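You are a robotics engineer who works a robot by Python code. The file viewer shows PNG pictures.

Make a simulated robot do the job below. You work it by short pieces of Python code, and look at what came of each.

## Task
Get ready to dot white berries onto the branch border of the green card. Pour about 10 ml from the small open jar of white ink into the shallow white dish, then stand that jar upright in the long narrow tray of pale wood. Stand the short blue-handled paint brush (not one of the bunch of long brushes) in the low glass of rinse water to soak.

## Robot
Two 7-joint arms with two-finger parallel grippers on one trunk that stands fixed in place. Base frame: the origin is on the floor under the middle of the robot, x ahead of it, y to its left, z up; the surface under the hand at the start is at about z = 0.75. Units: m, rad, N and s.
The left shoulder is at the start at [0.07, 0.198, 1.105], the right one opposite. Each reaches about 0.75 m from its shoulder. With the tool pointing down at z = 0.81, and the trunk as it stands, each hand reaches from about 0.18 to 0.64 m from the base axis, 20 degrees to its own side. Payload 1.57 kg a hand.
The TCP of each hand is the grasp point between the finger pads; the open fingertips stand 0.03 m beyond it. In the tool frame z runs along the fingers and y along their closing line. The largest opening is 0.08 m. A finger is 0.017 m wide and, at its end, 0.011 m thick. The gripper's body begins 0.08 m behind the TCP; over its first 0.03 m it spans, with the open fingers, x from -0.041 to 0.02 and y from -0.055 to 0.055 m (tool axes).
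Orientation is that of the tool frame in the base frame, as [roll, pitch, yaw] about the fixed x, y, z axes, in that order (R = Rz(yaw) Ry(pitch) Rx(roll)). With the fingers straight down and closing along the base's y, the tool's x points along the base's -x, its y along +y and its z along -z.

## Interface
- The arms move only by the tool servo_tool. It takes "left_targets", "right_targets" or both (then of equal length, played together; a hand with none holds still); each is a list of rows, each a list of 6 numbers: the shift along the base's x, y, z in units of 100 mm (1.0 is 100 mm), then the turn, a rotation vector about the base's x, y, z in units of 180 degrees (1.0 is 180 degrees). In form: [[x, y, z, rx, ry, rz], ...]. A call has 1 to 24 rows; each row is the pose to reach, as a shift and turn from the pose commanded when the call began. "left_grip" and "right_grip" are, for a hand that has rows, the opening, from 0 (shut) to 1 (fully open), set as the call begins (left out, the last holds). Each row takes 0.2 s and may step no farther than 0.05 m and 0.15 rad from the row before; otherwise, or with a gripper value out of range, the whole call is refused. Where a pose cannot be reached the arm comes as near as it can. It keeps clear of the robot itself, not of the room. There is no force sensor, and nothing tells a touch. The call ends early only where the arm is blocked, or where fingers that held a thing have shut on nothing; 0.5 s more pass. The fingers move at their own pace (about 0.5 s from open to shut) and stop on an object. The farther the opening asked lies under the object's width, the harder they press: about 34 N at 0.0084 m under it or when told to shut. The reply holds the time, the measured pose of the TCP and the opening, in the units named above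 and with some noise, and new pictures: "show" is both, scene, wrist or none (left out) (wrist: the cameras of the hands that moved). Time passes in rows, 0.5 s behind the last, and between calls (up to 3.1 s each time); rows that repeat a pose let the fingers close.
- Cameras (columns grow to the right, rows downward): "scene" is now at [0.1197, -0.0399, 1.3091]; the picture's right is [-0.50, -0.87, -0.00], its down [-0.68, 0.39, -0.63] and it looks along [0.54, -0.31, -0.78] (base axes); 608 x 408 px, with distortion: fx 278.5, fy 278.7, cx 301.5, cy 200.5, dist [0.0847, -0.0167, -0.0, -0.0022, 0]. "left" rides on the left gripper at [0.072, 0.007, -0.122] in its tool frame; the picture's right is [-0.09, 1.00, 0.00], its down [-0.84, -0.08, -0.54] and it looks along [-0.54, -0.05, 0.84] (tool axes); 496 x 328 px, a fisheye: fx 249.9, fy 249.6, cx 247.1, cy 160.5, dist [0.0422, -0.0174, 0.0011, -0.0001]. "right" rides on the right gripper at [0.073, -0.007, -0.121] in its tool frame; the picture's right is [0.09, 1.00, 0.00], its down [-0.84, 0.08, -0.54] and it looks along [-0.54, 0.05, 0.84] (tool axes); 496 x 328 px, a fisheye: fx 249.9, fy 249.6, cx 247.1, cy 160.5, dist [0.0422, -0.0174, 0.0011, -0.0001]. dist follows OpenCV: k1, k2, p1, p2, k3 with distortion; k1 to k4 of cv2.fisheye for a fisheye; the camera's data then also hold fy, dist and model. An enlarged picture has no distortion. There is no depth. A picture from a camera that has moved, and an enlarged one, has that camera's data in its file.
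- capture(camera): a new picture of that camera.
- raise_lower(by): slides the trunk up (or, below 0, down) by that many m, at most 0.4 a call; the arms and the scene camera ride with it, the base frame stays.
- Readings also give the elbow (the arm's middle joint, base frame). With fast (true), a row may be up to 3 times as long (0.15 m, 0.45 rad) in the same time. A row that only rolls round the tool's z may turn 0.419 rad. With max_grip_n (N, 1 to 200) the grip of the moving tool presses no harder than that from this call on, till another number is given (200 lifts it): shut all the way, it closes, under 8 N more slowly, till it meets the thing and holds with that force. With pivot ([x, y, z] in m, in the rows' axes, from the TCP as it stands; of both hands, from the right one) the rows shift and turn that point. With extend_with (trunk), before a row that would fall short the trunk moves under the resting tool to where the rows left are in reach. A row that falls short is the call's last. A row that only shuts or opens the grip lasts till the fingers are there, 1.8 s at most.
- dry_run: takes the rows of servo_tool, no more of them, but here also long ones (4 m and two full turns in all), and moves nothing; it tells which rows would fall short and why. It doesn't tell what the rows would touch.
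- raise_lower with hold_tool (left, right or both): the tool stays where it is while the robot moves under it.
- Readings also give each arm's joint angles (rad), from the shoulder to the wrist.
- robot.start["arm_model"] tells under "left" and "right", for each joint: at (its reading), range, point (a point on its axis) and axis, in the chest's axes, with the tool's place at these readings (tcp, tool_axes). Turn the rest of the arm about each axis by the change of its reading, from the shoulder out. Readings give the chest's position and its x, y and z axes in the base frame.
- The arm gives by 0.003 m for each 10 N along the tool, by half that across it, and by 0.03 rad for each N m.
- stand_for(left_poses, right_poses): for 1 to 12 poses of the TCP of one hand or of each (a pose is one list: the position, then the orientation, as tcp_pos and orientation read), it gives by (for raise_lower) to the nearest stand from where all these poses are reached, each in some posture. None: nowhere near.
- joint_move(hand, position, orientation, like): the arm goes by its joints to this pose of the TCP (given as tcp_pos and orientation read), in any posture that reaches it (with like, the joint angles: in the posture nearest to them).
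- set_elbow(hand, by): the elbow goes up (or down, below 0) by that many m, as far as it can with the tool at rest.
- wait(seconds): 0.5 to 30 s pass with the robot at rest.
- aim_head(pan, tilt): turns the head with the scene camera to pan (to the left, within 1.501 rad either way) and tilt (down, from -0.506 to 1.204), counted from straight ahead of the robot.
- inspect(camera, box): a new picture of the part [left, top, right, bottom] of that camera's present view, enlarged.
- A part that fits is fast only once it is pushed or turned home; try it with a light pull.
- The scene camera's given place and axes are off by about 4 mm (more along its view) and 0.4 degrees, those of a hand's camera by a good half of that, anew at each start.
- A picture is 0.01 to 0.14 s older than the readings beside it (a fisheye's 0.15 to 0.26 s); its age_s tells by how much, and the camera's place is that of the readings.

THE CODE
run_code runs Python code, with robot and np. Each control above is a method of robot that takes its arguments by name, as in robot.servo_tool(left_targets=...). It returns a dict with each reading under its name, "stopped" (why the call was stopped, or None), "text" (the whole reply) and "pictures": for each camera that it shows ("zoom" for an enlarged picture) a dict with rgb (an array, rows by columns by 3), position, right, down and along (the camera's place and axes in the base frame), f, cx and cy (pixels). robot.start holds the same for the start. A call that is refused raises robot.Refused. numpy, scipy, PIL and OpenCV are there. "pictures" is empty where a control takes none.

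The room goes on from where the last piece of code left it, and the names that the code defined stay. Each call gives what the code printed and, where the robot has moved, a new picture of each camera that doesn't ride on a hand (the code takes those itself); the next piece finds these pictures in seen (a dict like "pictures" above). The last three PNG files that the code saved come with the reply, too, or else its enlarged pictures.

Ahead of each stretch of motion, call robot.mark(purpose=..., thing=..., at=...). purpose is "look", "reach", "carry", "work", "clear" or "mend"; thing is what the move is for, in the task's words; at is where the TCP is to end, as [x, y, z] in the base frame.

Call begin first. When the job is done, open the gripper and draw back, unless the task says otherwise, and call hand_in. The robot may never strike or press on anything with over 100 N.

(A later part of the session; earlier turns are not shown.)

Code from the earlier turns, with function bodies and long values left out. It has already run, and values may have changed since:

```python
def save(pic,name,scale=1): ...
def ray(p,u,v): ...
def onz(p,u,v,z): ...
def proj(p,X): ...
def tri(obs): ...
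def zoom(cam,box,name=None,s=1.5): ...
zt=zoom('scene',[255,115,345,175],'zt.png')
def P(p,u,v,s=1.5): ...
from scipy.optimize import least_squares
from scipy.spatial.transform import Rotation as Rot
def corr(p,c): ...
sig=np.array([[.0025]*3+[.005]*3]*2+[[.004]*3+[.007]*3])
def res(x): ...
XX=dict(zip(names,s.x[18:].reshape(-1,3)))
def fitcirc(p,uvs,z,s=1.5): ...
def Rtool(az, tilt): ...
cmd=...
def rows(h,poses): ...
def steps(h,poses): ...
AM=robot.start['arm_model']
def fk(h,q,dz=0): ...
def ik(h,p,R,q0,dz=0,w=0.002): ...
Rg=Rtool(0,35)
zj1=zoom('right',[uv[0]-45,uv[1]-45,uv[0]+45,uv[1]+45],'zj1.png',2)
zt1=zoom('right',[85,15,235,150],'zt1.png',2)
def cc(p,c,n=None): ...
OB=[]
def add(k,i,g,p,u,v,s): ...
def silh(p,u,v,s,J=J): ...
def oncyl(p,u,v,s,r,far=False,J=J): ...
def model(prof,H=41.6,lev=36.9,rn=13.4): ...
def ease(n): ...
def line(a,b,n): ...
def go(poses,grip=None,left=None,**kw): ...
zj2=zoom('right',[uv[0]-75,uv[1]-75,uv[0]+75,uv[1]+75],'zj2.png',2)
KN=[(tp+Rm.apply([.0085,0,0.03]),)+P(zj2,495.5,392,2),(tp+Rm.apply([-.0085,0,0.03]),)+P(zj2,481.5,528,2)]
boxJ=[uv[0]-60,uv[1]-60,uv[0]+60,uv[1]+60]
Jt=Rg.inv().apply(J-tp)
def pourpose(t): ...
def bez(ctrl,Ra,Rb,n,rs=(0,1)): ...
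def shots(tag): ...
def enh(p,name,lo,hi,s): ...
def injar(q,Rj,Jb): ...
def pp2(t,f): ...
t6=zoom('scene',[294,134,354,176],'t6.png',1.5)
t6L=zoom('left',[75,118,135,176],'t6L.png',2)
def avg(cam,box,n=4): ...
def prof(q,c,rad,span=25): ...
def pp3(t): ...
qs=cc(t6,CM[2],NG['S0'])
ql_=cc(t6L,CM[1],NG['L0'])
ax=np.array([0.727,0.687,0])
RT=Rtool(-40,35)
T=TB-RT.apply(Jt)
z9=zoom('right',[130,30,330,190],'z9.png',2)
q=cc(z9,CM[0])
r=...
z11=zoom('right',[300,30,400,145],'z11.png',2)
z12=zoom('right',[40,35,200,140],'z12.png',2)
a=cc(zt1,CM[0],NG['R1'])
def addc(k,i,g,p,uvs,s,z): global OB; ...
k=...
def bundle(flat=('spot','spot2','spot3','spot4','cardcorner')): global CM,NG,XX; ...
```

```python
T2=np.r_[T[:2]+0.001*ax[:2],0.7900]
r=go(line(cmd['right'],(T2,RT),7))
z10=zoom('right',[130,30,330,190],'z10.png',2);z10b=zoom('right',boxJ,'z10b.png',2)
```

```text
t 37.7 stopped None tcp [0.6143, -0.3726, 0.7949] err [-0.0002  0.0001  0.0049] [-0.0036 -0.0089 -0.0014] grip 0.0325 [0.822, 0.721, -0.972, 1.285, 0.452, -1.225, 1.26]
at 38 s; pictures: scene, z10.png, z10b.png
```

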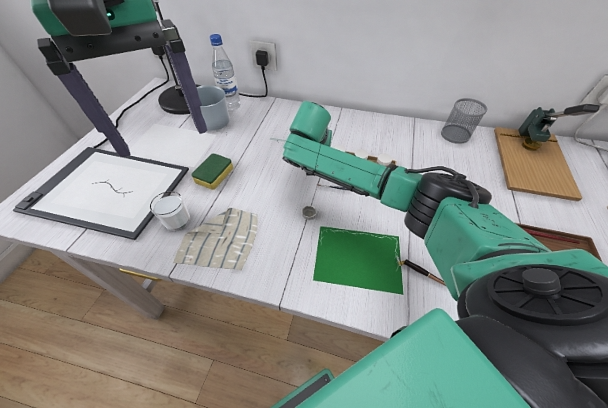

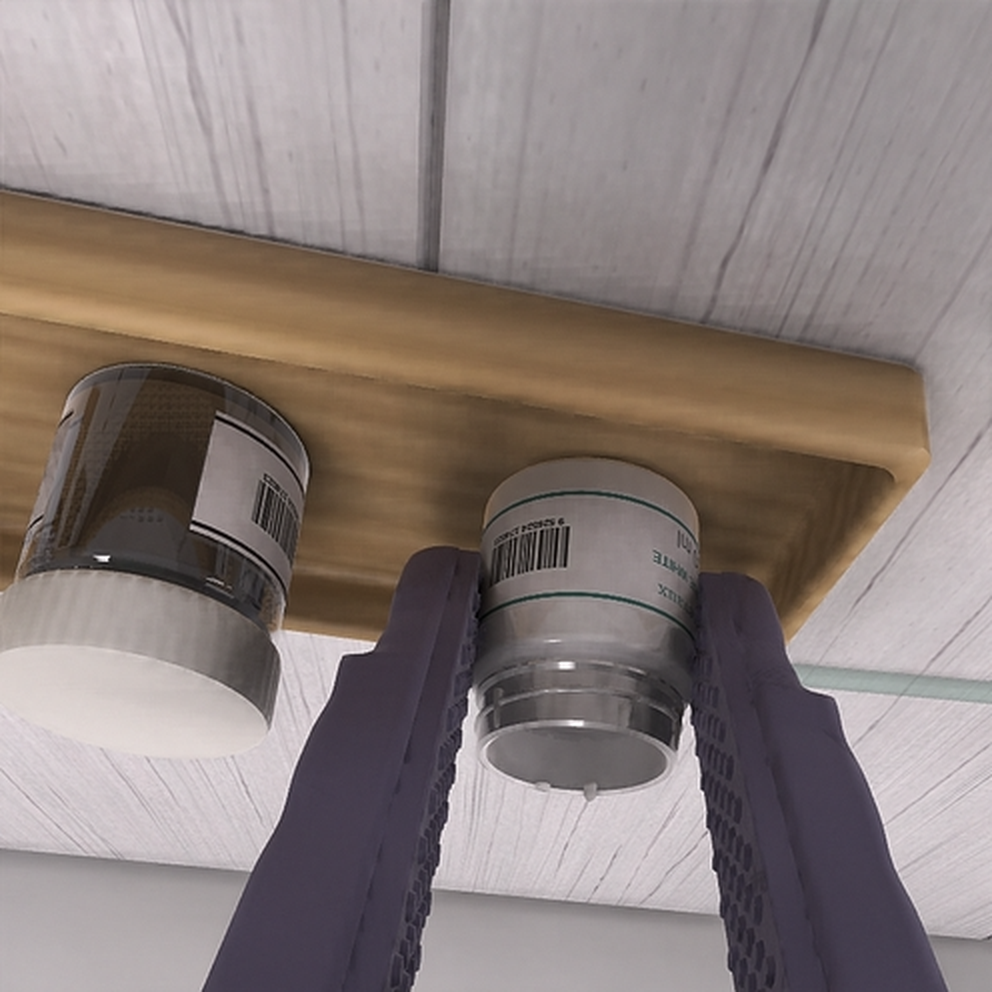

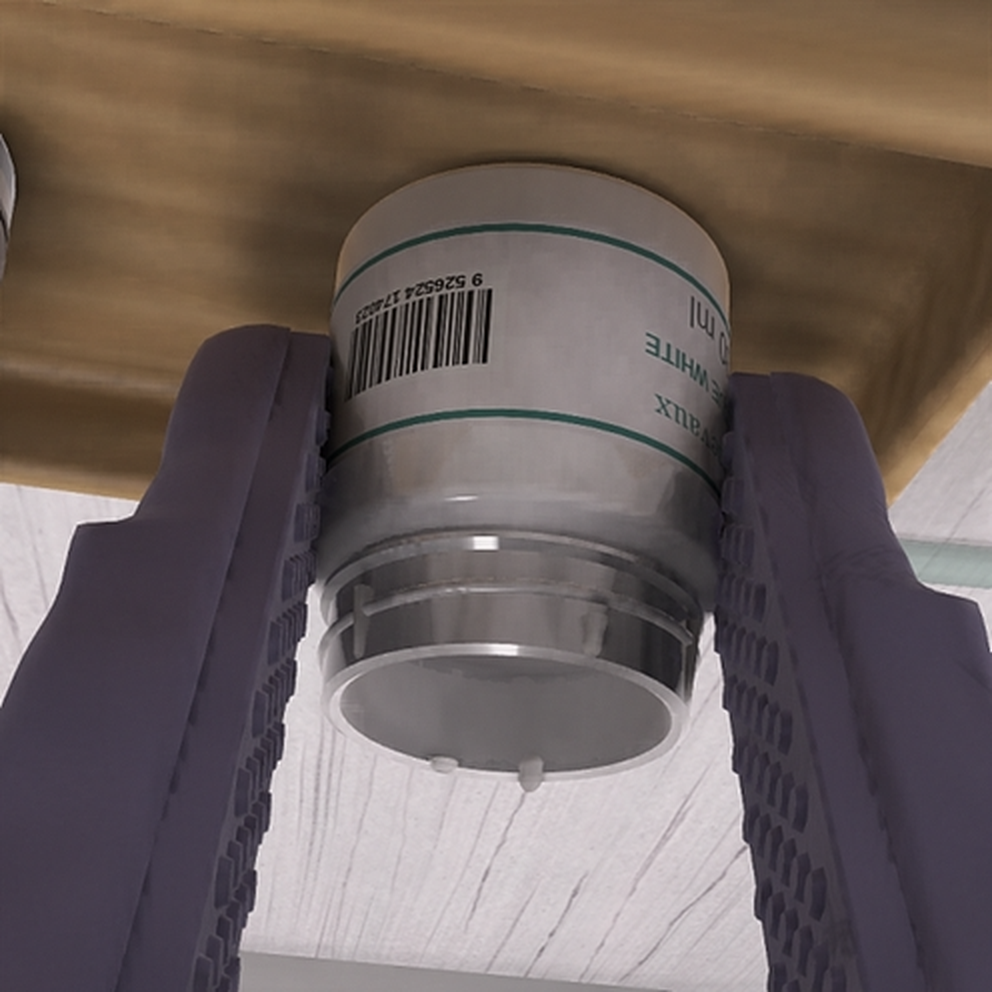

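```python
print(r['text'])
z13=zoom('right',[130,30,330,190],'z10.png',2);z13b=zoom('right',boxJ,'z10b.png',2);z14=zoom('right',[300,30,400,145],'z11.png',2)
print(z9['position'],z11['position'],z12['position'],z10['position'],z13['position'],z14['position'])
print(z9['along'],z11['along'],z12['along'],z10['along'],z13['along'],z14['along'])
```

```text
t: 37.7
left_tcp_pos: [0.4485, -0.0378, 1.1073]
left_orientation: [3.141, 0.0, -3.14]
left_grip_width: 0.0796
left_joint angles: [1.895, 0.096, -1.236, 1.328, 1.82, -1.99, 1.342]
left_elbow: [0.3047, 0.1962, 1.1918]
right_tcp_pos: [0.6143, -0.3726, 0.7949]
right_orientation: [3.138, 0.62, 2.44]
right_grip_width: 0.0325
right_joint angles: [0.822, 0.721, -0.972, 1.285, 0.452, -1.225, 1.26]
right_elbow: [0.2299, -0.3449, 0.9815]
right joints allow a turn about the tool's z of: [2.443, -4.712]
trunk travel left (down, up): [-0.679, 0.261]
chest position: [0.0015, -0.0003, 1.1063]
chest axes: [[1.0, -0.0001, -0.0018], [0.0001, 1.0, 0.0005], [0.0018, -0.0005, 1.0]]
head pan, tilt: [-0.518, 0.89]
[ 0.5111 -0.2948  0.8725] [ 0.5111 -0.2948  0.8725] [ 0.5111 -0.2948  0.8725] [ 0.5112 -0.2953  0.852 ] [ 0.5112 -0.2953  0.852 ] [ 0.5112 -0.2953  0.852 ]
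[ 0.7396 -0.5557 -0.3798] [ 0.7396 -0.5557 -0.3798] [ 0.7396 -0.5557 -0.3798] [ 0.7413 -0.558  -0.3731] [ 0.7413 -0.558  -0.3731] [ 0.7413 -0.558  -0.3731]
at 38 s; pictures: z10.png, z10b.png, z11.png
```

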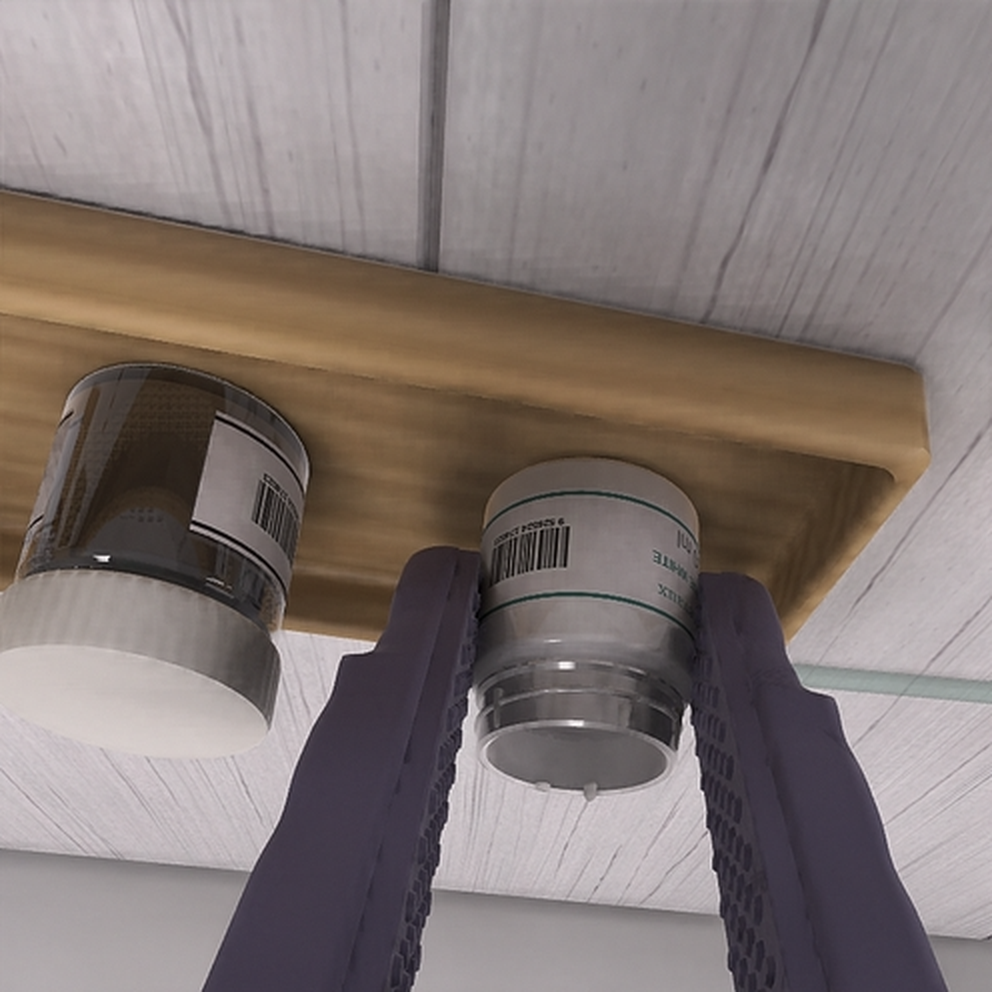

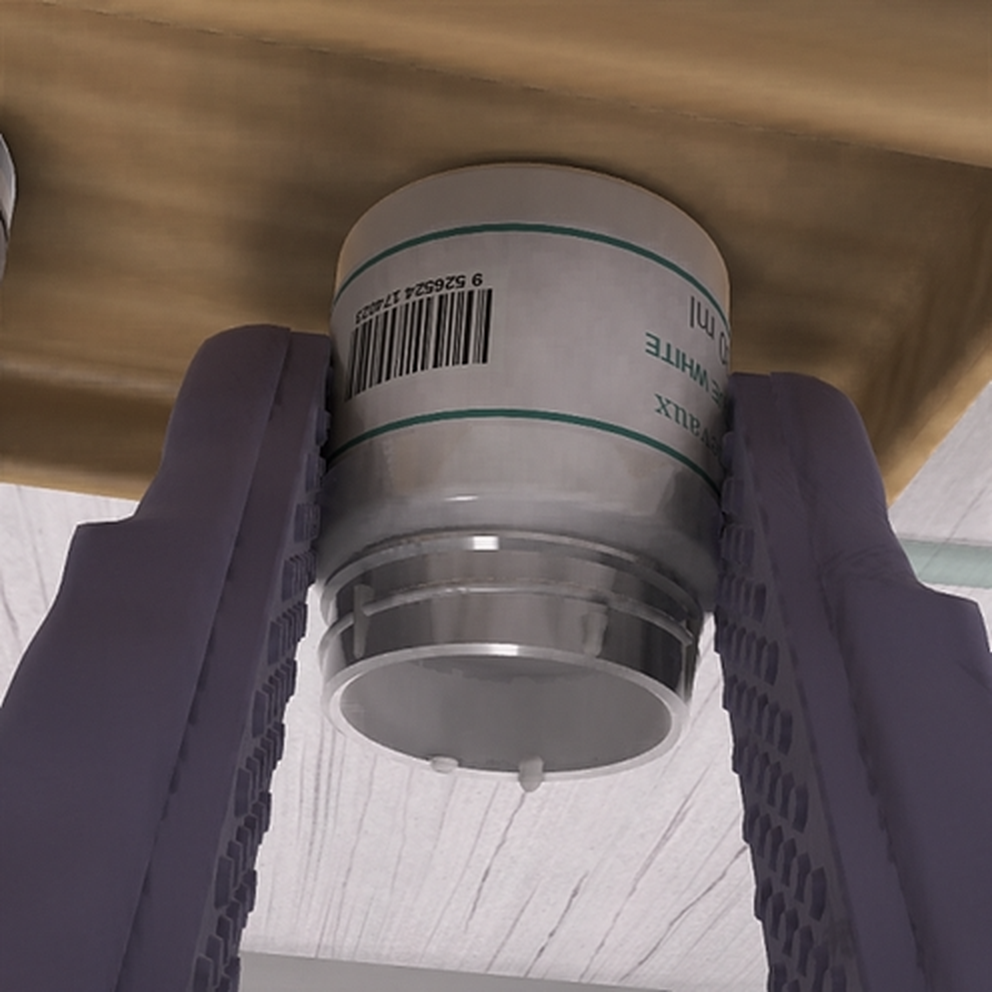

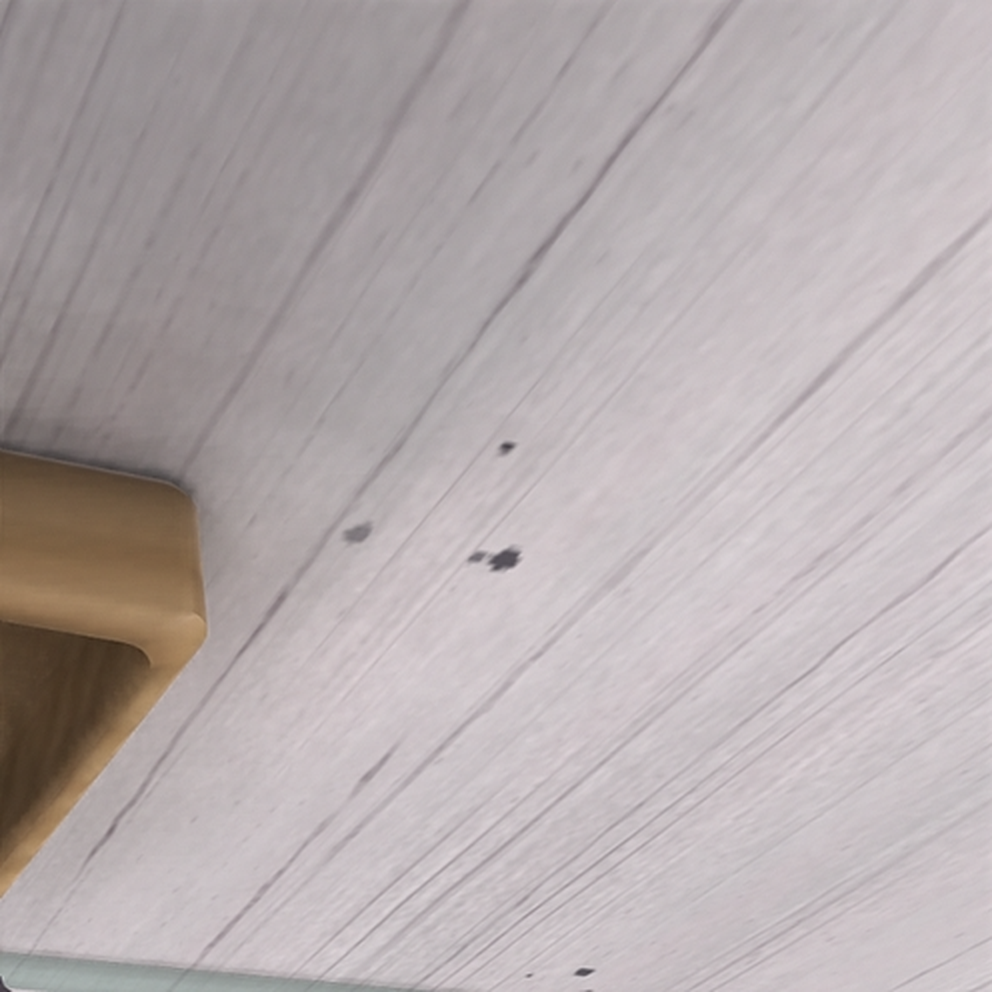

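```python
Btip=np.array([0.5310,-0.3226,0.7548]);Bend=np.array([0.4128,-0.4660,0.7512]);b0=(Btip-Bend)/np.linalg.norm(Btip-Bend);AZB=np.degrees(np.arctan2(b0[1],b0[0]));print(AZB,np.linalg.norm(Btip-Bend))
GL=np.array([0.601,0.0235,0.750]);sG=0.108
rg=np.array(AM['right']['range'])
out=[]
for tau in (0,15,25):
    Rb=Rtool(AZB,tau);C=Btip-sG*b0;Gb=C-Rb.apply([0.004,0,0.028])
    qg,e=ik('right',Gb,Rb,np.array([0.6,1.0,-0.8,1.8,1.2,-1.2,-0.4]));print(tau,qg,e)
    tipt=Rb.inv().apply(Btip-Gb)
    for A in range(50,181,15):
        for ro in range(-90,91,15):
            bb=np.array([np.sin(np.radians(33))*np.cos(np.radians(A)),np.sin(np.radians(33))*np.sin(np.radians(A)),-np.cos(np.radians(33))])
            R=Rot.from_rotvec(bb*np.radians(ro))*Rtool(A,tau-58)
            tip=GL+[0.021*np.cos(np.radians(A)),0.021*np.sin(np.radians(A)),0.010];p=tip-R.apply(tipt)
            wr=p-R.apply([0,0,0.21]);dist=np.linalg.norm(wr-[0.07,-0.198,1.105])
            if dist>0.52: continue
            cam=p+R.apply([0.073,0,-0.121])
            if cam[2]<0.85: continue
            ang=np.degrees((R*Rb.inv()).magnitude())
            if ang>100: continue
            q_,e=ik('right',p,R,np.array([1.1,0.2,-0.9,1.0,1.4,-1.3,-0.4]))
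            out.append((round(ang),tau,A,ro,round(dist,3),wr.round(2),cam.round(2),q_.round(2),round(e,4)))
for o in sorted(out,key=lambda o:(o[1],o[0])): print(*o)
```

```text
50.50234042618249 0.18587027734417358
0 [ 0.7076  1.1068 -0.8254  1.5529  1.2241 -1.506  -0.5625] 1.9196202680869972e-05
15 [ 0.5347  1.2787 -0.7056  1.609   1.4802 -1.2284 -0.6942] 1.9743967517180017e-05
25 [ 0.4415  1.371  -0.6712  1.5892  1.7154 -1.0482 -0.8585] 3.9223675651960535e-05
94 0 95 -45 0.503 [0.42 0.12 0.94] [0.49 0.03 0.96] [ 1.29 -0.15 -2.03  1.08  0.44 -1.69 -0.55] 0.0
95 0 80 -60 0.508 [0.41 0.12 0.91] [0.47 0.04 0.95] [ 1.25 -0.21 -2.1   1.01  0.38 -1.74 -0.42] 0.0
95 0 110 -30 0.508 [0.44 0.11 0.96] [0.52 0.03 0.98] [ 1.32 -0.16 -1.99  1.05  0.53 -1.63 -0.72] 0.0
98 0 125 -15 0.52 [0.46 0.12 0.97] [0.54 0.04 0.99] [ 1.34 -0.22 -1.97  0.93  0.62 -1.58 -0.91] 0.0
85 15 80 -45 0.512 [0.45 0.12 0.98] [0.51 0.02 0.99] [ 1.33 -0.18 -1.86  1.03  0.64 -1.71 -0.55] 0.0
88 15 65 -60 0.513 [0.43 0.14 0.96] [0.48 0.03 0.97] [ 1.29 -0.23 -1.94  1.    0.57 -1.76 -0.42] 0.0
94 15 95 -45 0.471 [0.43 0.08 0.98] [ 0.51 -0.    0.99] [ 1.33  0.05 -1.84  1.35  0.48 -1.6  -0.66] 0.0
95 15 80 -60 0.467 [0.41 0.09 0.96] [0.49 0.   0.97] [ 1.3   0.03 -1.92  1.36  0.37 -1.66 -0.5 ] 0.0
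95 15 110 -30 0.487 [0.46 0.08 1.  ] [0.54 0.   1.  ] [ 1.36  0.02 -1.8   1.26  0.62 -1.56 -0.84] 0.0
98 15 125 -15 0.51 [0.48 0.09 1.02] [0.57 0.01 1.  ] [ 1.39 -0.08 -1.79  1.08  0.75 -1.53 -1.04] 0.0
99 15 65 -75 0.474 [0.39 0.1  0.93] [0.46 0.02 0.95] [ 1.28 -0.05 -2.02  1.29  0.31 -1.74 -0.38] 0.0
85 25 80 -45 0.491 [0.46 0.09 1.01] [ 0.52 -0.    1.  ] [ 1.34 -0.02 -1.74  1.24  0.66 -1.66 -0.59] 0.0
85 25 95 -30 0.508 [0.49 0.08 1.03] [ 0.55 -0.01  1.01] [ 1.37 -0.06 -1.69  1.1   0.79 -1.62 -0.78] 0.0
88 25 65 -60 0.486 [0.43 0.11 0.99] [0.49 0.01 0.98] [ 1.32 -0.05 -1.82  1.25  0.56 -1.72 -0.44] 0.0
92 25 50 -75 0.495 [0.41 0.13 0.96] [0.47 0.03 0.97] [ 1.29 -0.15 -1.93  1.17  0.51 -1.78 -0.35] 0.0
94 25 95 -45 0.458 [0.44 0.05 1.01] [ 0.53 -0.02  1.  ] [ 1.32  0.16 -1.72  1.46  0.55 -1.52 -0.76] 0.0
95 25 80 -60 0.446 [0.41 0.06 0.99] [ 0.5  -0.02  0.98] [ 1.29  0.16 -1.8   1.51  0.4  -1.58 -0.59] 0.0
95 25 110 -30 0.481 [0.47 0.05 1.03] [ 0.56 -0.02  1.01] [ 1.36  0.1  -1.68  1.33  0.71 -1.5  -0.94] 0.0
98 25 125 -15 0.51 [0.5  0.06 1.04] [ 0.59 -0.01  1.01] [ 1.4  -0.03 -1.67  1.09  0.85 -1.5  -1.15] 0.0
99 25 65 -75 0.447 [0.39 0.08 0.96] [ 0.47 -0.01  0.97] [ 1.28  0.11 -1.9   1.48  0.3  -1.66 -0.46] 0.0
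at 38 s; pictures: none, as the robot has not moved
```

```python
Rb=Rtool(AZB,15);C=Btip-sG*b0
Gb=np.r_[C[:2],0.7507+0.001]-Rb.apply([0.0085,0,0.03])-0.003*np.r_[b0[:2],0]
preB=Gb+[0,0,0.025]
T3=T2+[0,0,0.005];zT_=RT.as_matrix()[:,2]
U=T3-0.05*zT_+[0,0,0.008]
path=[(T3,RT)]*3+[(T3+(U-T3)*s,RT) for s in (0.1,0.35,0.7,1.0)]
robot.mark(purpose='clear',thing='jar of white ink, standing in the pale tray',at=[float(a) for a in U])
r=go(path,grip=0.53)
R15=robot.capture(camera='right')['pictures']['right'];save(R15,'R15.png',2)
def trap(n,k=3):
    v=np.minimum(1,np.minimum(np.arange(1,n+1),np.arange(n,0,-1))/(k+0.5));return np.cumsum(v)/v.sum()
ease0=ease;ease=trap
path=bez([U,U-0.03*zT_,preB+[0.03,0.02,0.05],preB],RT,Rb,15);ease=ease0
print(steps('right',path).max(1));print(np.array([np.r_[p+R.apply([0,0,0.03]),p+R.apply([0.073,0,-0.121])] for p,R in path]))
print(robot.dry_run(right_targets=rows('right',path+[(Gb,Rb)]))['text'])
```

```text
t 39.6 stopped None tcp [0.591, -0.3535, 0.8446] err [-0.0015  0.0008  0.0006] [ 0.0016 -0.0002 -0.0025] grip 0.0421 [0.801, 0.81, -0.901, 1.555, 0.483, -1.426, 1.29]
[0.0131 0.1295]
[[ 0.6038 -0.3638  0.8222  0.4891 -0.2737  0.9049]
 [ 0.5982 -0.3622  0.8265  0.4788 -0.2804  0.9111]
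 [ 0.5881 -0.3625  0.8298  0.4629 -0.2936  0.9176]
 [ 0.5758 -0.3645  0.8309  0.4457 -0.3115  0.9225]
 [ 0.5634 -0.3673  0.8302  0.4306 -0.3306  0.9257]
 [ 0.5511 -0.3706  0.8283  0.4177 -0.3504  0.9278]
 [ 0.5389 -0.3743  0.8252  0.4071 -0.3704  0.9289]
 [ 0.5268 -0.3782  0.8213  0.3988 -0.3903  0.929 ]
 [ 0.5148 -0.3823  0.8164  0.3928 -0.4098  0.928 ]
 [ 0.5032 -0.3865  0.8105  0.3891 -0.4286  0.9259]
 [ 0.492  -0.3907  0.8036  0.3877 -0.4463  0.9226]
 [ 0.4814 -0.395   0.7955  0.3886 -0.4626  0.9178]
 [ 0.4731 -0.3986  0.7877  0.3913 -0.4753  0.9124]
 [ 0.468  -0.4008  0.7819  0.3942 -0.4829  0.9082]
 [ 0.4656 -0.4019  0.7789  0.3959 -0.4865  0.9059]]
every row is in reach
at 40 s; pictures: scene, R15.png
```

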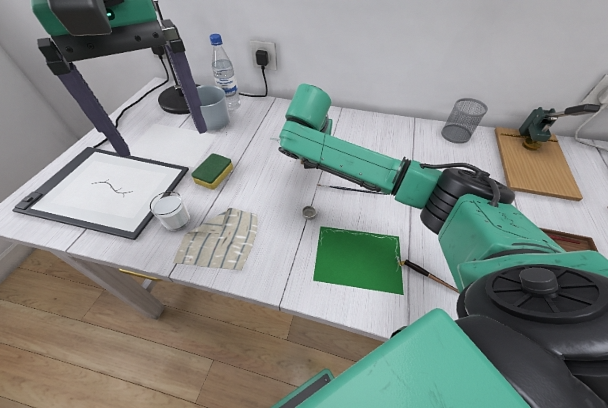

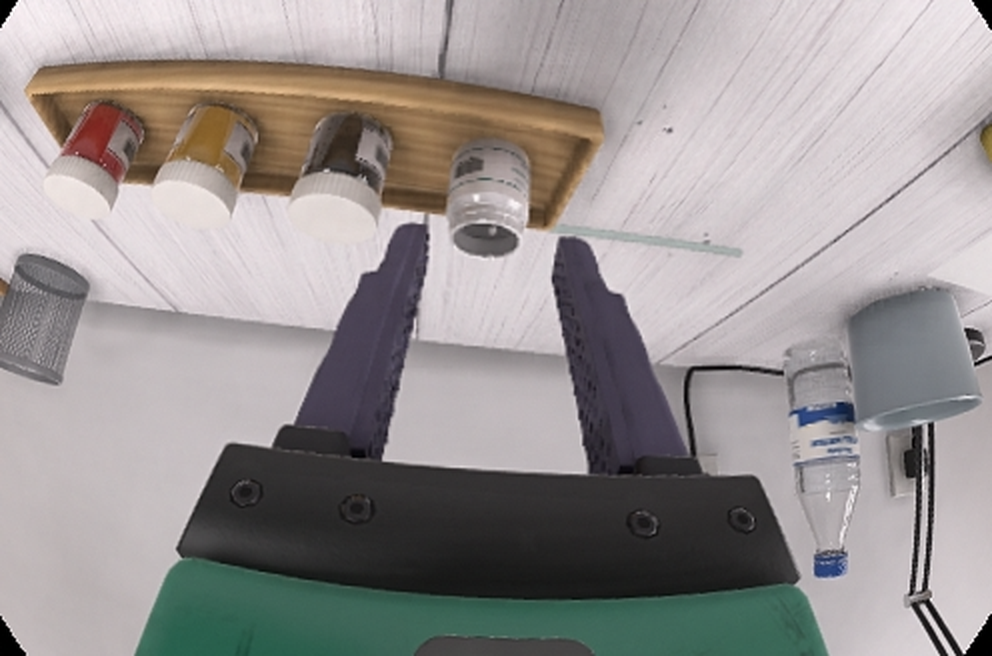

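```python
robot.mark(purpose='reach',thing='short blue-handled paint brush',at=[float(a) for a in Gb])
r=go(path,grip=0.33)
R16=robot.capture(camera='right')['pictures']['right'];save(R16,'R16.png',2)
z16=zoom('right',[160,30,330,200],'z16.png',2)
z16L=zoom('left',[50,55,125,125],'z16L.png',2)
```

```text
t 42.8 stopped None tcp [0.4604, -0.4082, 0.8084] err [-0.0003 -0.0003  0.0005] [-0.0011  0.0015 -0.0037] grip 0.0271 [0.639, 1.354, -0.778, 1.676, 1.541, -1.251, -0.656]
at 43 s; pictures: scene, R16.png, z16.png, z16L.png
```

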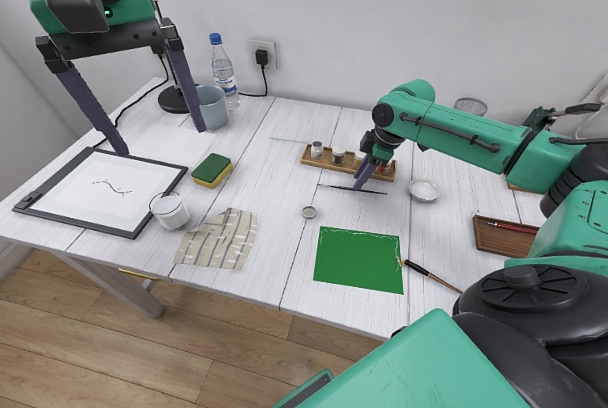

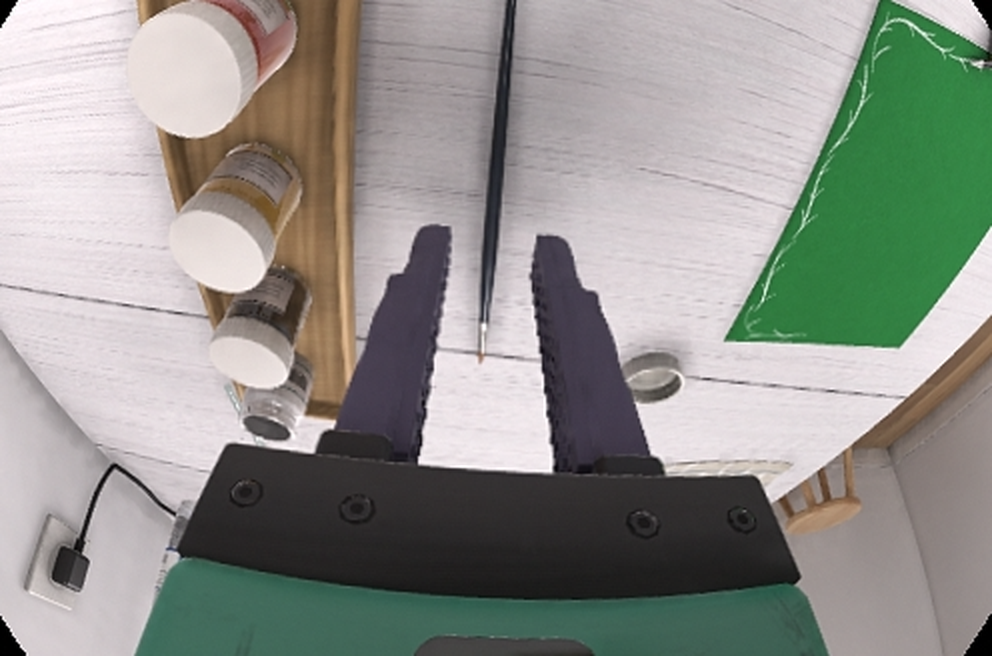

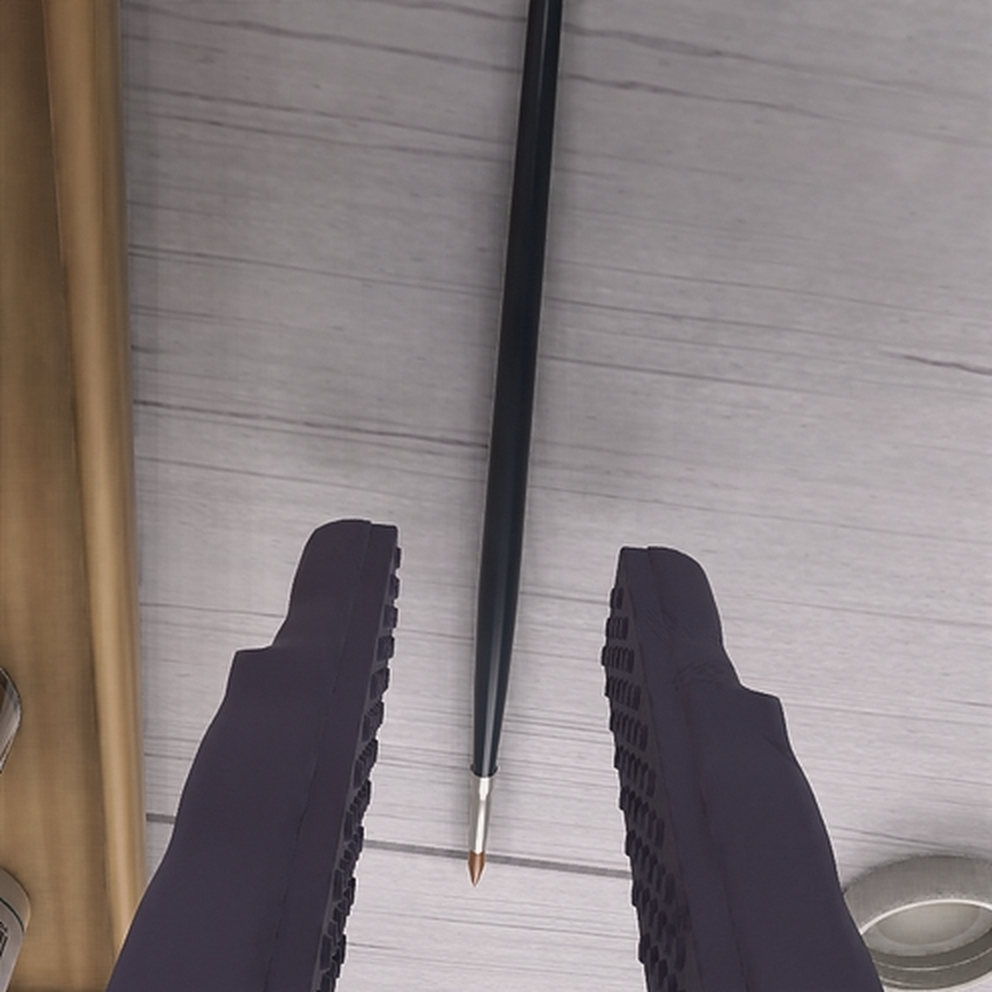

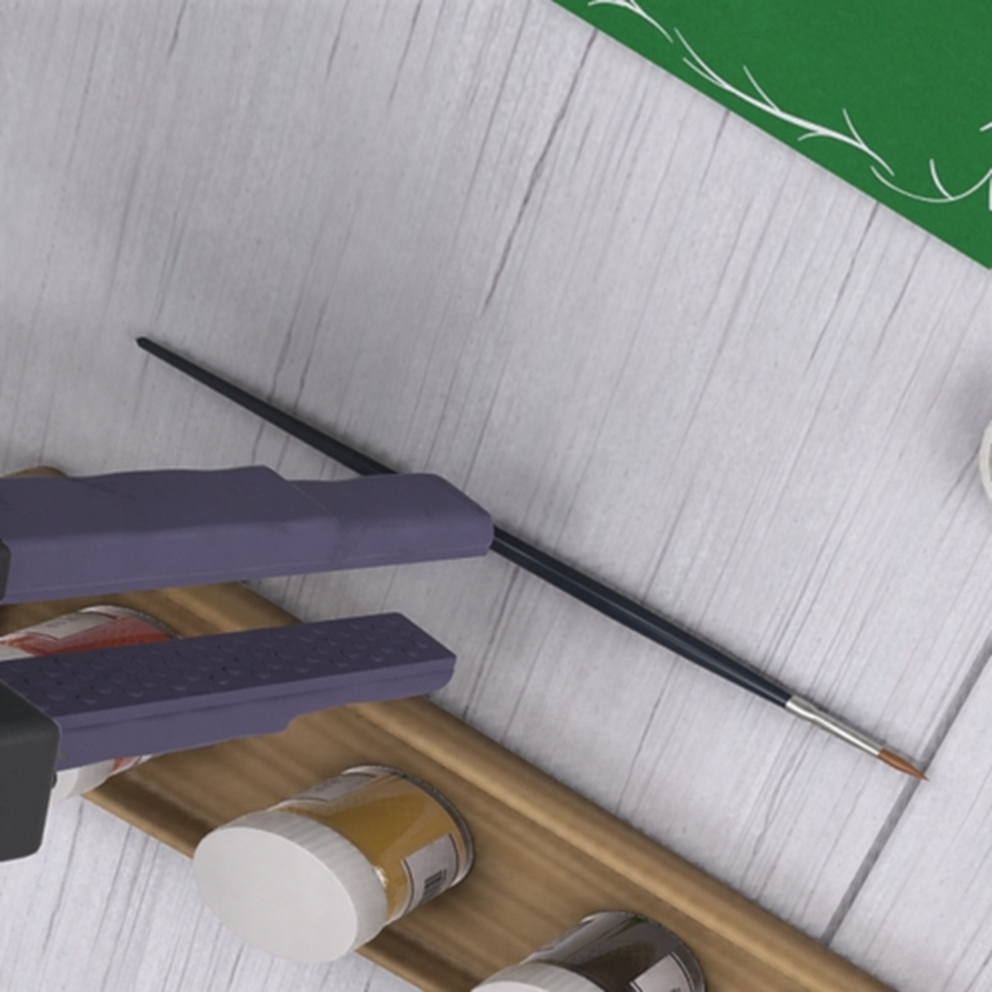

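```python
add('brushtip',0,'R16',z16,475,887,2);add('ferrule',0,'R16',z16,483,767,2);add('cardcorner',0,'R16',R16,724,340,2)
addc('yellowcap',0,'R16',R16,[(169,235),(205,205),(262,260),(228,292)],2,.799)
add('brushtip',1,'L0',z16L,930,779,2);add('ferrule',1,'L0',z16L,790,704,2);add('brushend',1,'L0',z16L,136,340,2)
add('ftip',0,'R16',z16,397,526,2);add('ftip',1,'L0',z16L,400,613,2)
bundle()
tp=np.array(r['right_tcp_pos']);Rm=Rot.from_euler('xyz',r['right_orientation']);print(tp+Rm.apply([.0085,-.0135,.03]),XX['ftip'][2]-XX['spot'][2])
q=cc(z16,CM[0])
for uv_,z in (((545,5),.7525),((524,280),.7535),((506,500),.754),((475,887),.755)): print(Rot.from_euler('z',-AZB,degrees=True).apply(onz(*P(q,*uv_,2),z)-tp))
print(np.linalg.norm(onz(*P(q,504,280,2),.7535)-onz(*P(q,543,283,2),.7535)))
```

```text
[[ 0.001   0.002  -0.0021 -0.0026 -0.0014 -0.0019]
 [-0.0013 -0.0006  0.0022 -0.0002  0.0018 -0.0003]
 [ 0.0033  0.0033  0.0018  0.0012 -0.0008  0.0043]] 38.37784001565662
{'R0': array([-0.0011, -0.0004,  0.0029,  0.0005,  0.0008,  0.002 ]), 'L0': array([ 0.0002, -0.0007, -0.001 ,  0.0008, -0.0001,  0.0008]), 'S0': array([-0.0005, -0.0004, -0.0007,  0.0007, -0.0009, -0.0009]), 'R1': array([ 0.0003, -0.0005, -0.0017, -0.0026, -0.0001,  0.0028]), 'R2': array([ 0.0003,  0.0003, -0.0012, -0.0008,  0.0008,  0.0003]), 'R9': array([-0.001 ,  0.0002,  0.0026, -0.0014, -0.    , -0.0008]), 'R16': array([ 0.0018,  0.0017, -0.0001,  0.0025, -0.0011, -0.0106])}
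cardcorner [ 0.4169 -0.2633  0.7476]
brushtip [ 0.5328 -0.3232  0.7523]
brushend [ 0.4139 -0.4678  0.7477]
ferrule [ 0.5104 -0.3507  0.7518]
jarrim [ 0.5638 -0.2815  0.7891]
lidrim [ 0.4625 -0.2599  0.7572]
blackcap [ 0.5799 -0.4233  0.7967]
yellowcap [ 0.5346 -0.4661  0.7961]
spot [ 0.6517 -0.3081  0.7474]
glassrim [0.6021 0.0246 0.8173]
dishrim [ 0.3704 -0.5443  0.7676]
spot2 [ 0.6414 -0.3183  0.7474]
bbase [ 0.5806 -0.4242  0.7524]
spot3 [ 0.7436 -0.3168  0.7474]
spot4 [ 0.7566 -0.3435  0.7474]
ftip [ 0.4747 -0.4161  0.7772]
[ 0.4705 -0.4172  0.7772] 0.029786552570610914
[-0.0532 -0.0019 -0.0559]
[-0.0219 -0.0013 -0.0549]
[ 0.0118 -0.0008 -0.0544]
[ 0.1048  0.0007 -0.0534]
0.004994396461825318
at 43 s; pictures: none, as the robot has not moved
```

```python
lat=np.array([-np.sin(np.radians(AZB)),np.cos(np.radians(AZB)),0])
Gb2=Gb+[0,0,-0.0027]-0.0007*lat
r=go(line(cmd['right'],(Gb2,Rb),6));print(r['chest position'],r['left_tcp_pos'])
z17=zoom('right',[160,30,330,200],'z16.png',2)
z17L=zoom('left',[70,70,105,105],'z17L.png',2)
z17S=zoom('scene',[335,172,380,202],'z17S.png',1.5)
```

```text
t 44.2 stopped None tcp [0.4616, -0.4081, 0.7814] err [0.0004 0.0002 0.0012] [-0.0019  0.0021 -0.0037] grip 0.0271 [0.606, 1.314, -0.799, 1.628, 1.51, -1.199, -0.679]
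[0.0017, -0.0012, 1.1046] [0.4493, -0.0361, 1.1061]
at 44 s; pictures: scene, z16.png, z17L.png, z17S.png
```

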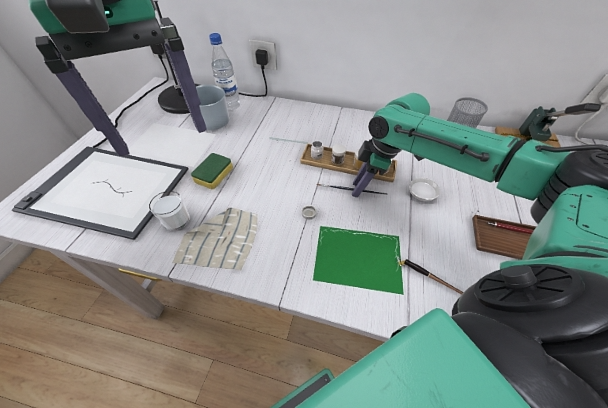

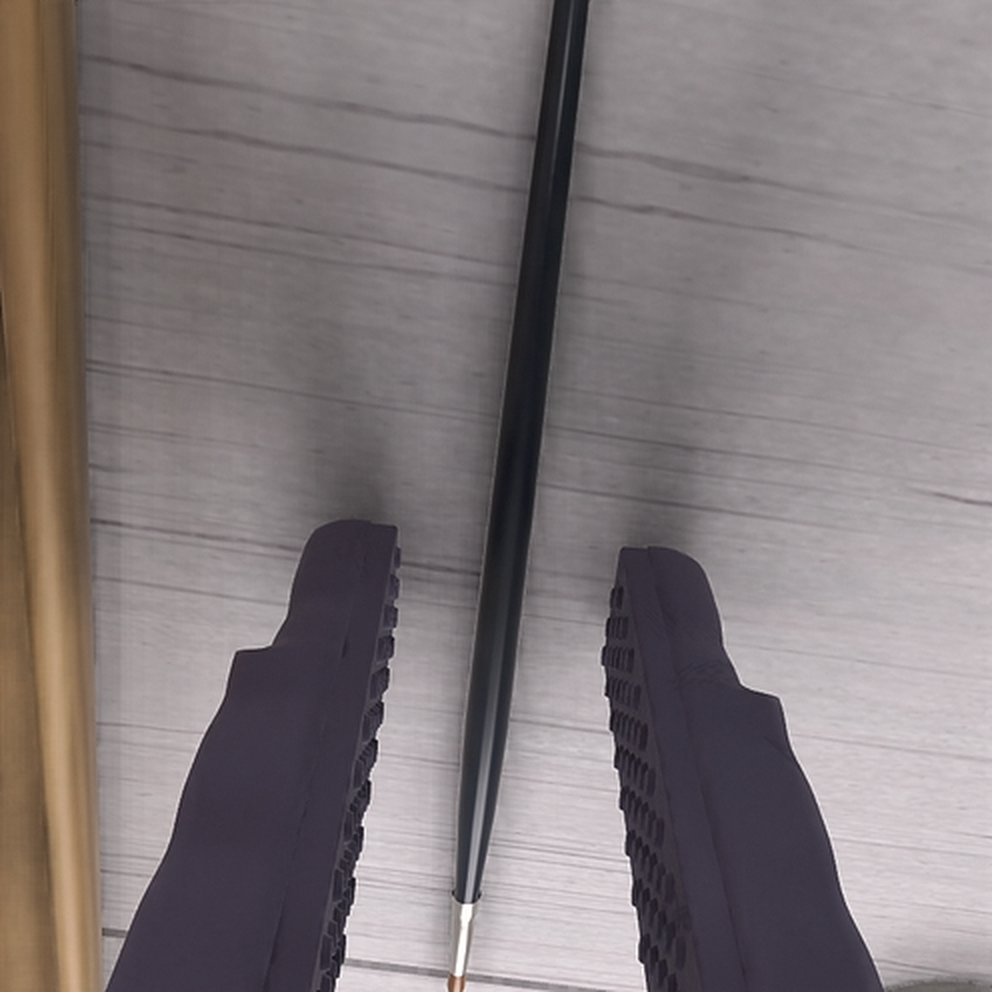

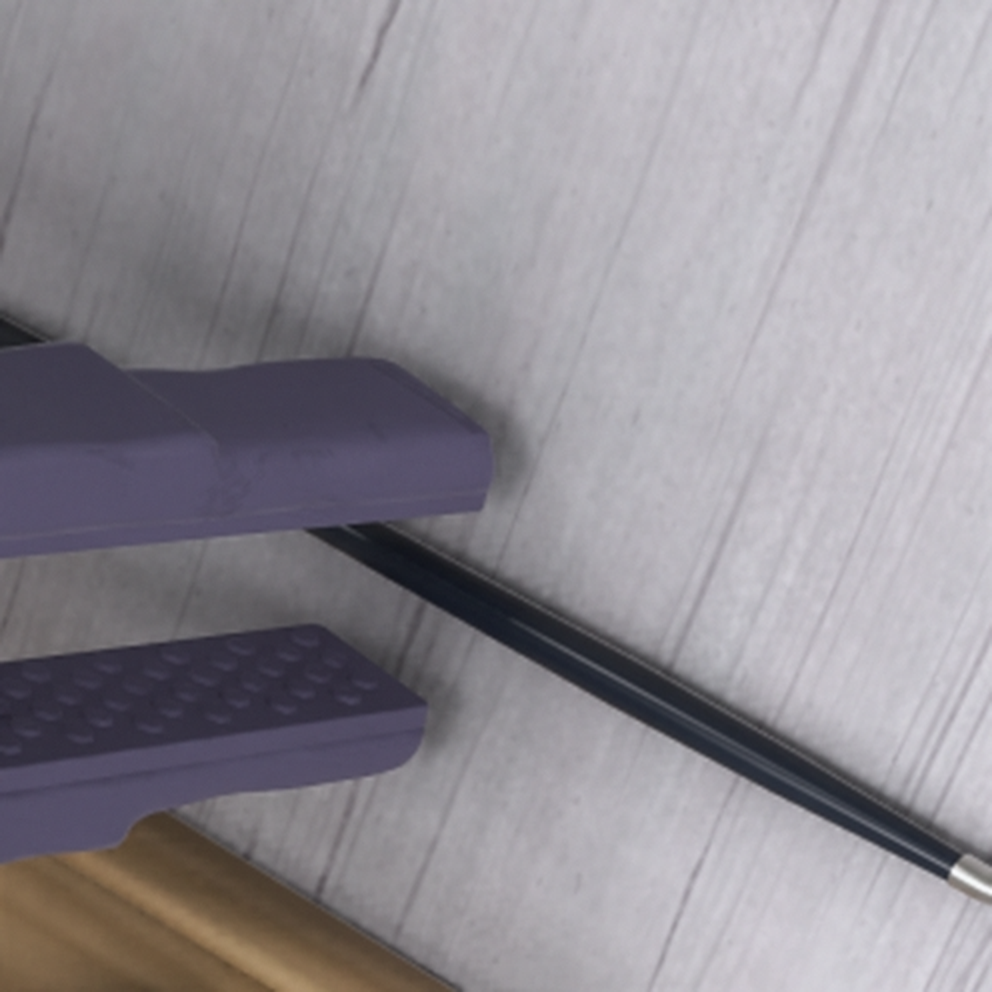

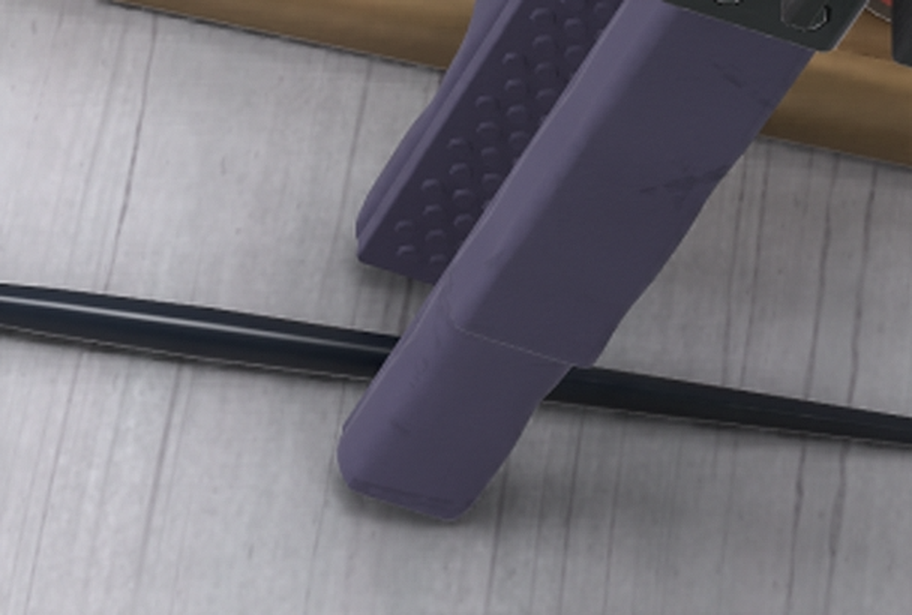

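```python
def onplane(p,u,v,s,X0,n):
    o,d=ray(*P(p,u,v,s));return o+d*((X0-o)@n)/(d@n)
for p_,i,s_,bp,fp in ((z17L,1,2,[(480,595),(700,724)],[((318,624),-1),((427,706),-1),((484,510),1)]),(z17S,2,1.5,[(360,356),(620,389)],[((359,260),-1),((434,284),-1)])):
    q=cc(p_,CM[i]);A_=[onz(*P(q,*b,s_),0.7535) for b in bp];print([(a-C)@lat for a in A_])
    for uv_,sg in fp:
        X=onplane(q,*uv_,s_,A_[0]+sg*0.0137*lat,lat);print((X-C)@b0,X[2]-0.7535)
```

```text
[np.float64(0.0008281813789880077), np.float64(-0.0004889949117418853)]
-0.0010322702540497895 0.0023635747920606187
0.01477323544921678 0.00709104118582371
0.013763010989080808 0.0039853880052637125
[np.float64(0.0011614177908838396), np.float64(0.0013254863072016828)]
0.012761100790069925 0.003187488276141015
0.0026363027521433217 0.00037915223224616046
at 44 s; pictures: none, as the robot has not moved
```

```python
z17=zoom('right',[205,85,290,150],'z16.png',2)
z17L=zoom('left',[70,70,105,105],'z17L.png',2)
z17S=zoom('scene',[335,172,380,202],'z17S.png',1.5)
print(z17['position'],z17['age_s'],z17L['age_s'],z17S['age_s'],z16['position'])
```

```text
[ 0.4028 -0.4908  0.8799] 0.239 0.225 0.046 [ 0.4016 -0.4907  0.9072]
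at 44 s; pictures: z16.png, z17L.png, z17S.png
```

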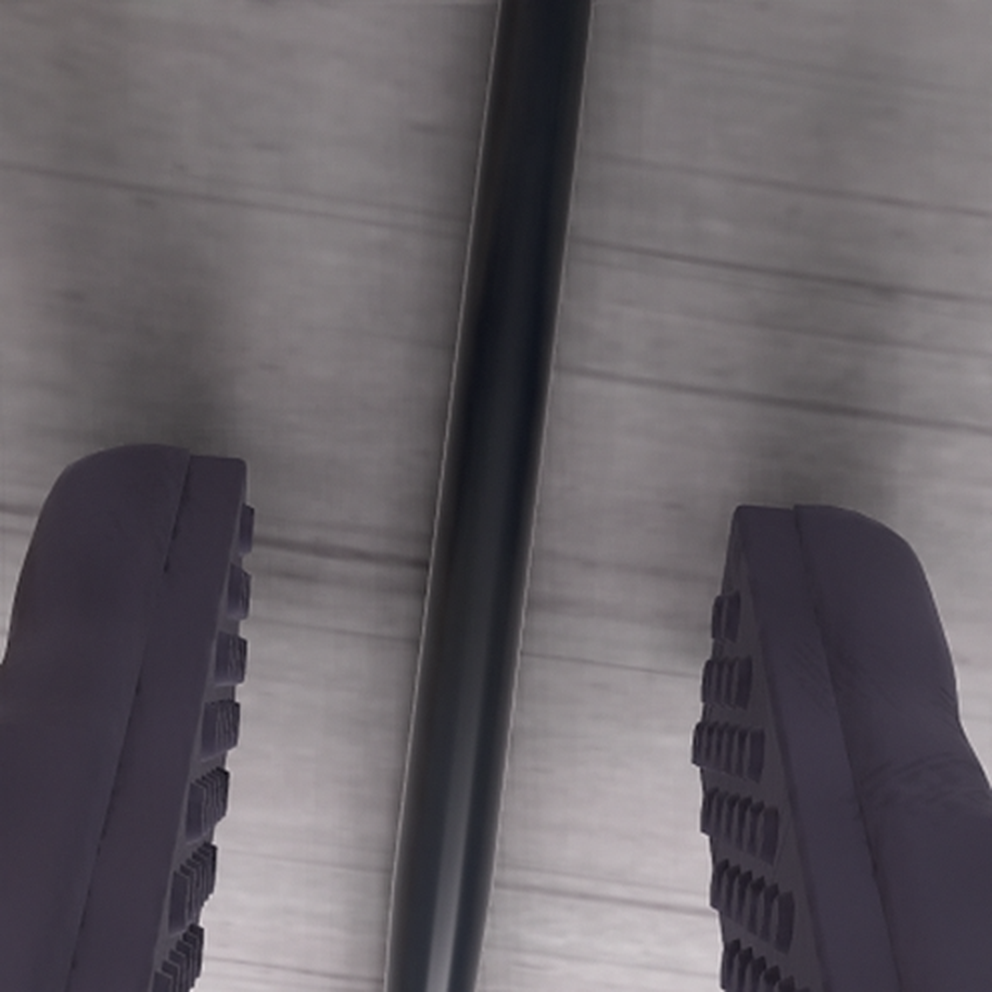

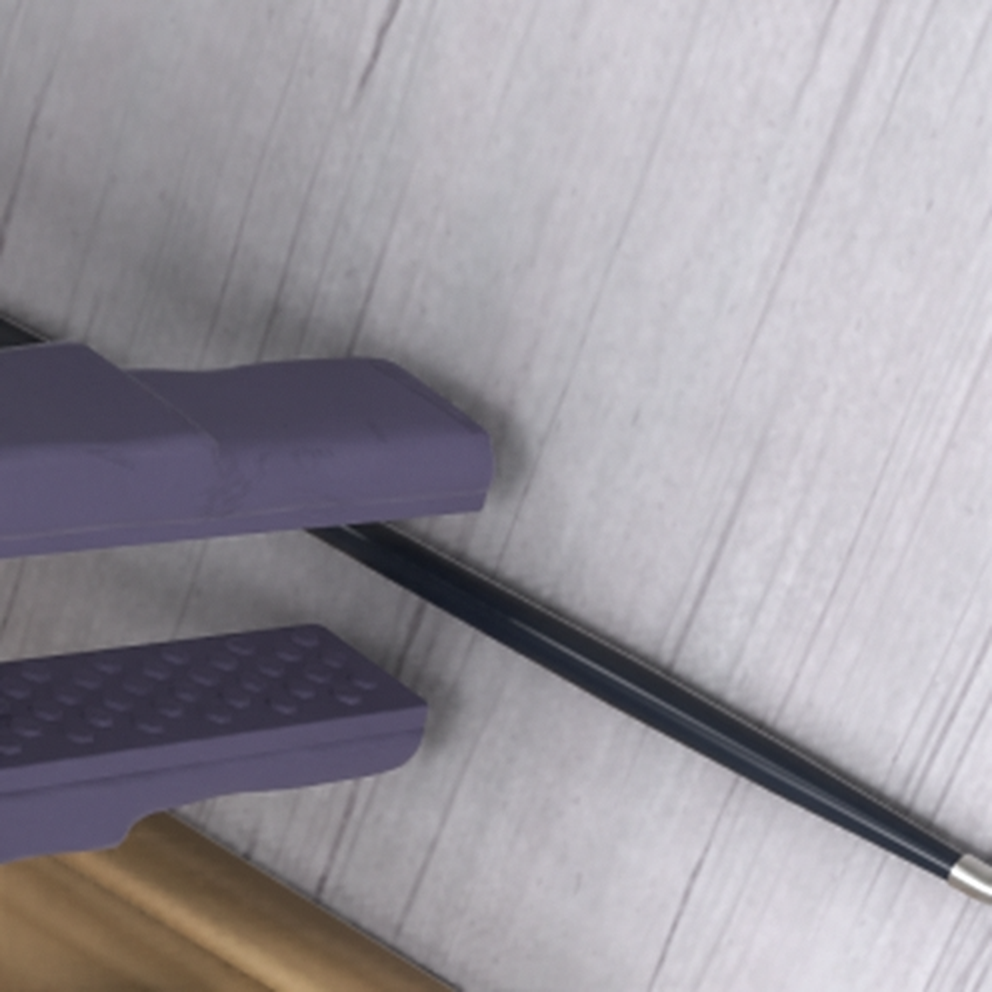

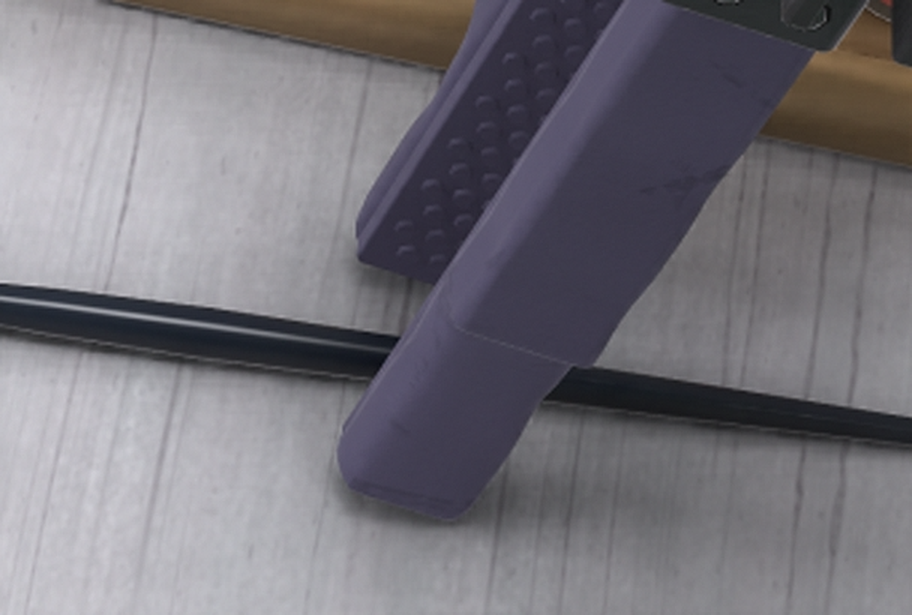

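```python
def cl(p,u,v0,v1,s):
    g=p['rgb'].mean(2)[:,int(u/s)];vs=np.arange(int(v0/s),int(v1/s));w=np.clip((110-g[vs])/35,0,1);return int(u/s),(vs*w).sum()/w.sum()
for p_,i,s_,bp,fp in ((z17L,1,2,[(420,530,620),(480,560,650),(560,590,700),(700,660,780)],[((318,624),-1),((427,706),-1),((484,510),1)]),(z17S,2,1.5,[(200,290,380),(340,310,385),(620,355,430)],[((359,260),-1),((434,284),-1)])):
    q=cc(p_,CM[i]);A_=[onz(q,*cl(p_,*b,s_),0.7535) for b in bp];print([round((a-C)@lat,4) for a in A_])
    for uv_,sg in fp:
        X=onplane(q,*uv_,s_,np.mean(A_,0)+(sg*0.0145+0.0002)*lat,lat);print((X-C)@b0,X[2]-0.7535)
```

```text
[np.float64(-0.0004), np.float64(0.0005), np.float64(0.0003), np.float64(-0.0002)]
-0.002116107929481524 0.0002880733157618609
0.013759209094160094 0.005036420450525658
0.013923861598034071 0.004312042129973936
[np.float64(0.0015), np.float64(0.0015), np.float64(0.0028)]
0.012780916077940711 0.003371231276375286
0.00265951305180884 0.000563836913880511
at 44 s; pictures: none, as the robot has not moved
```

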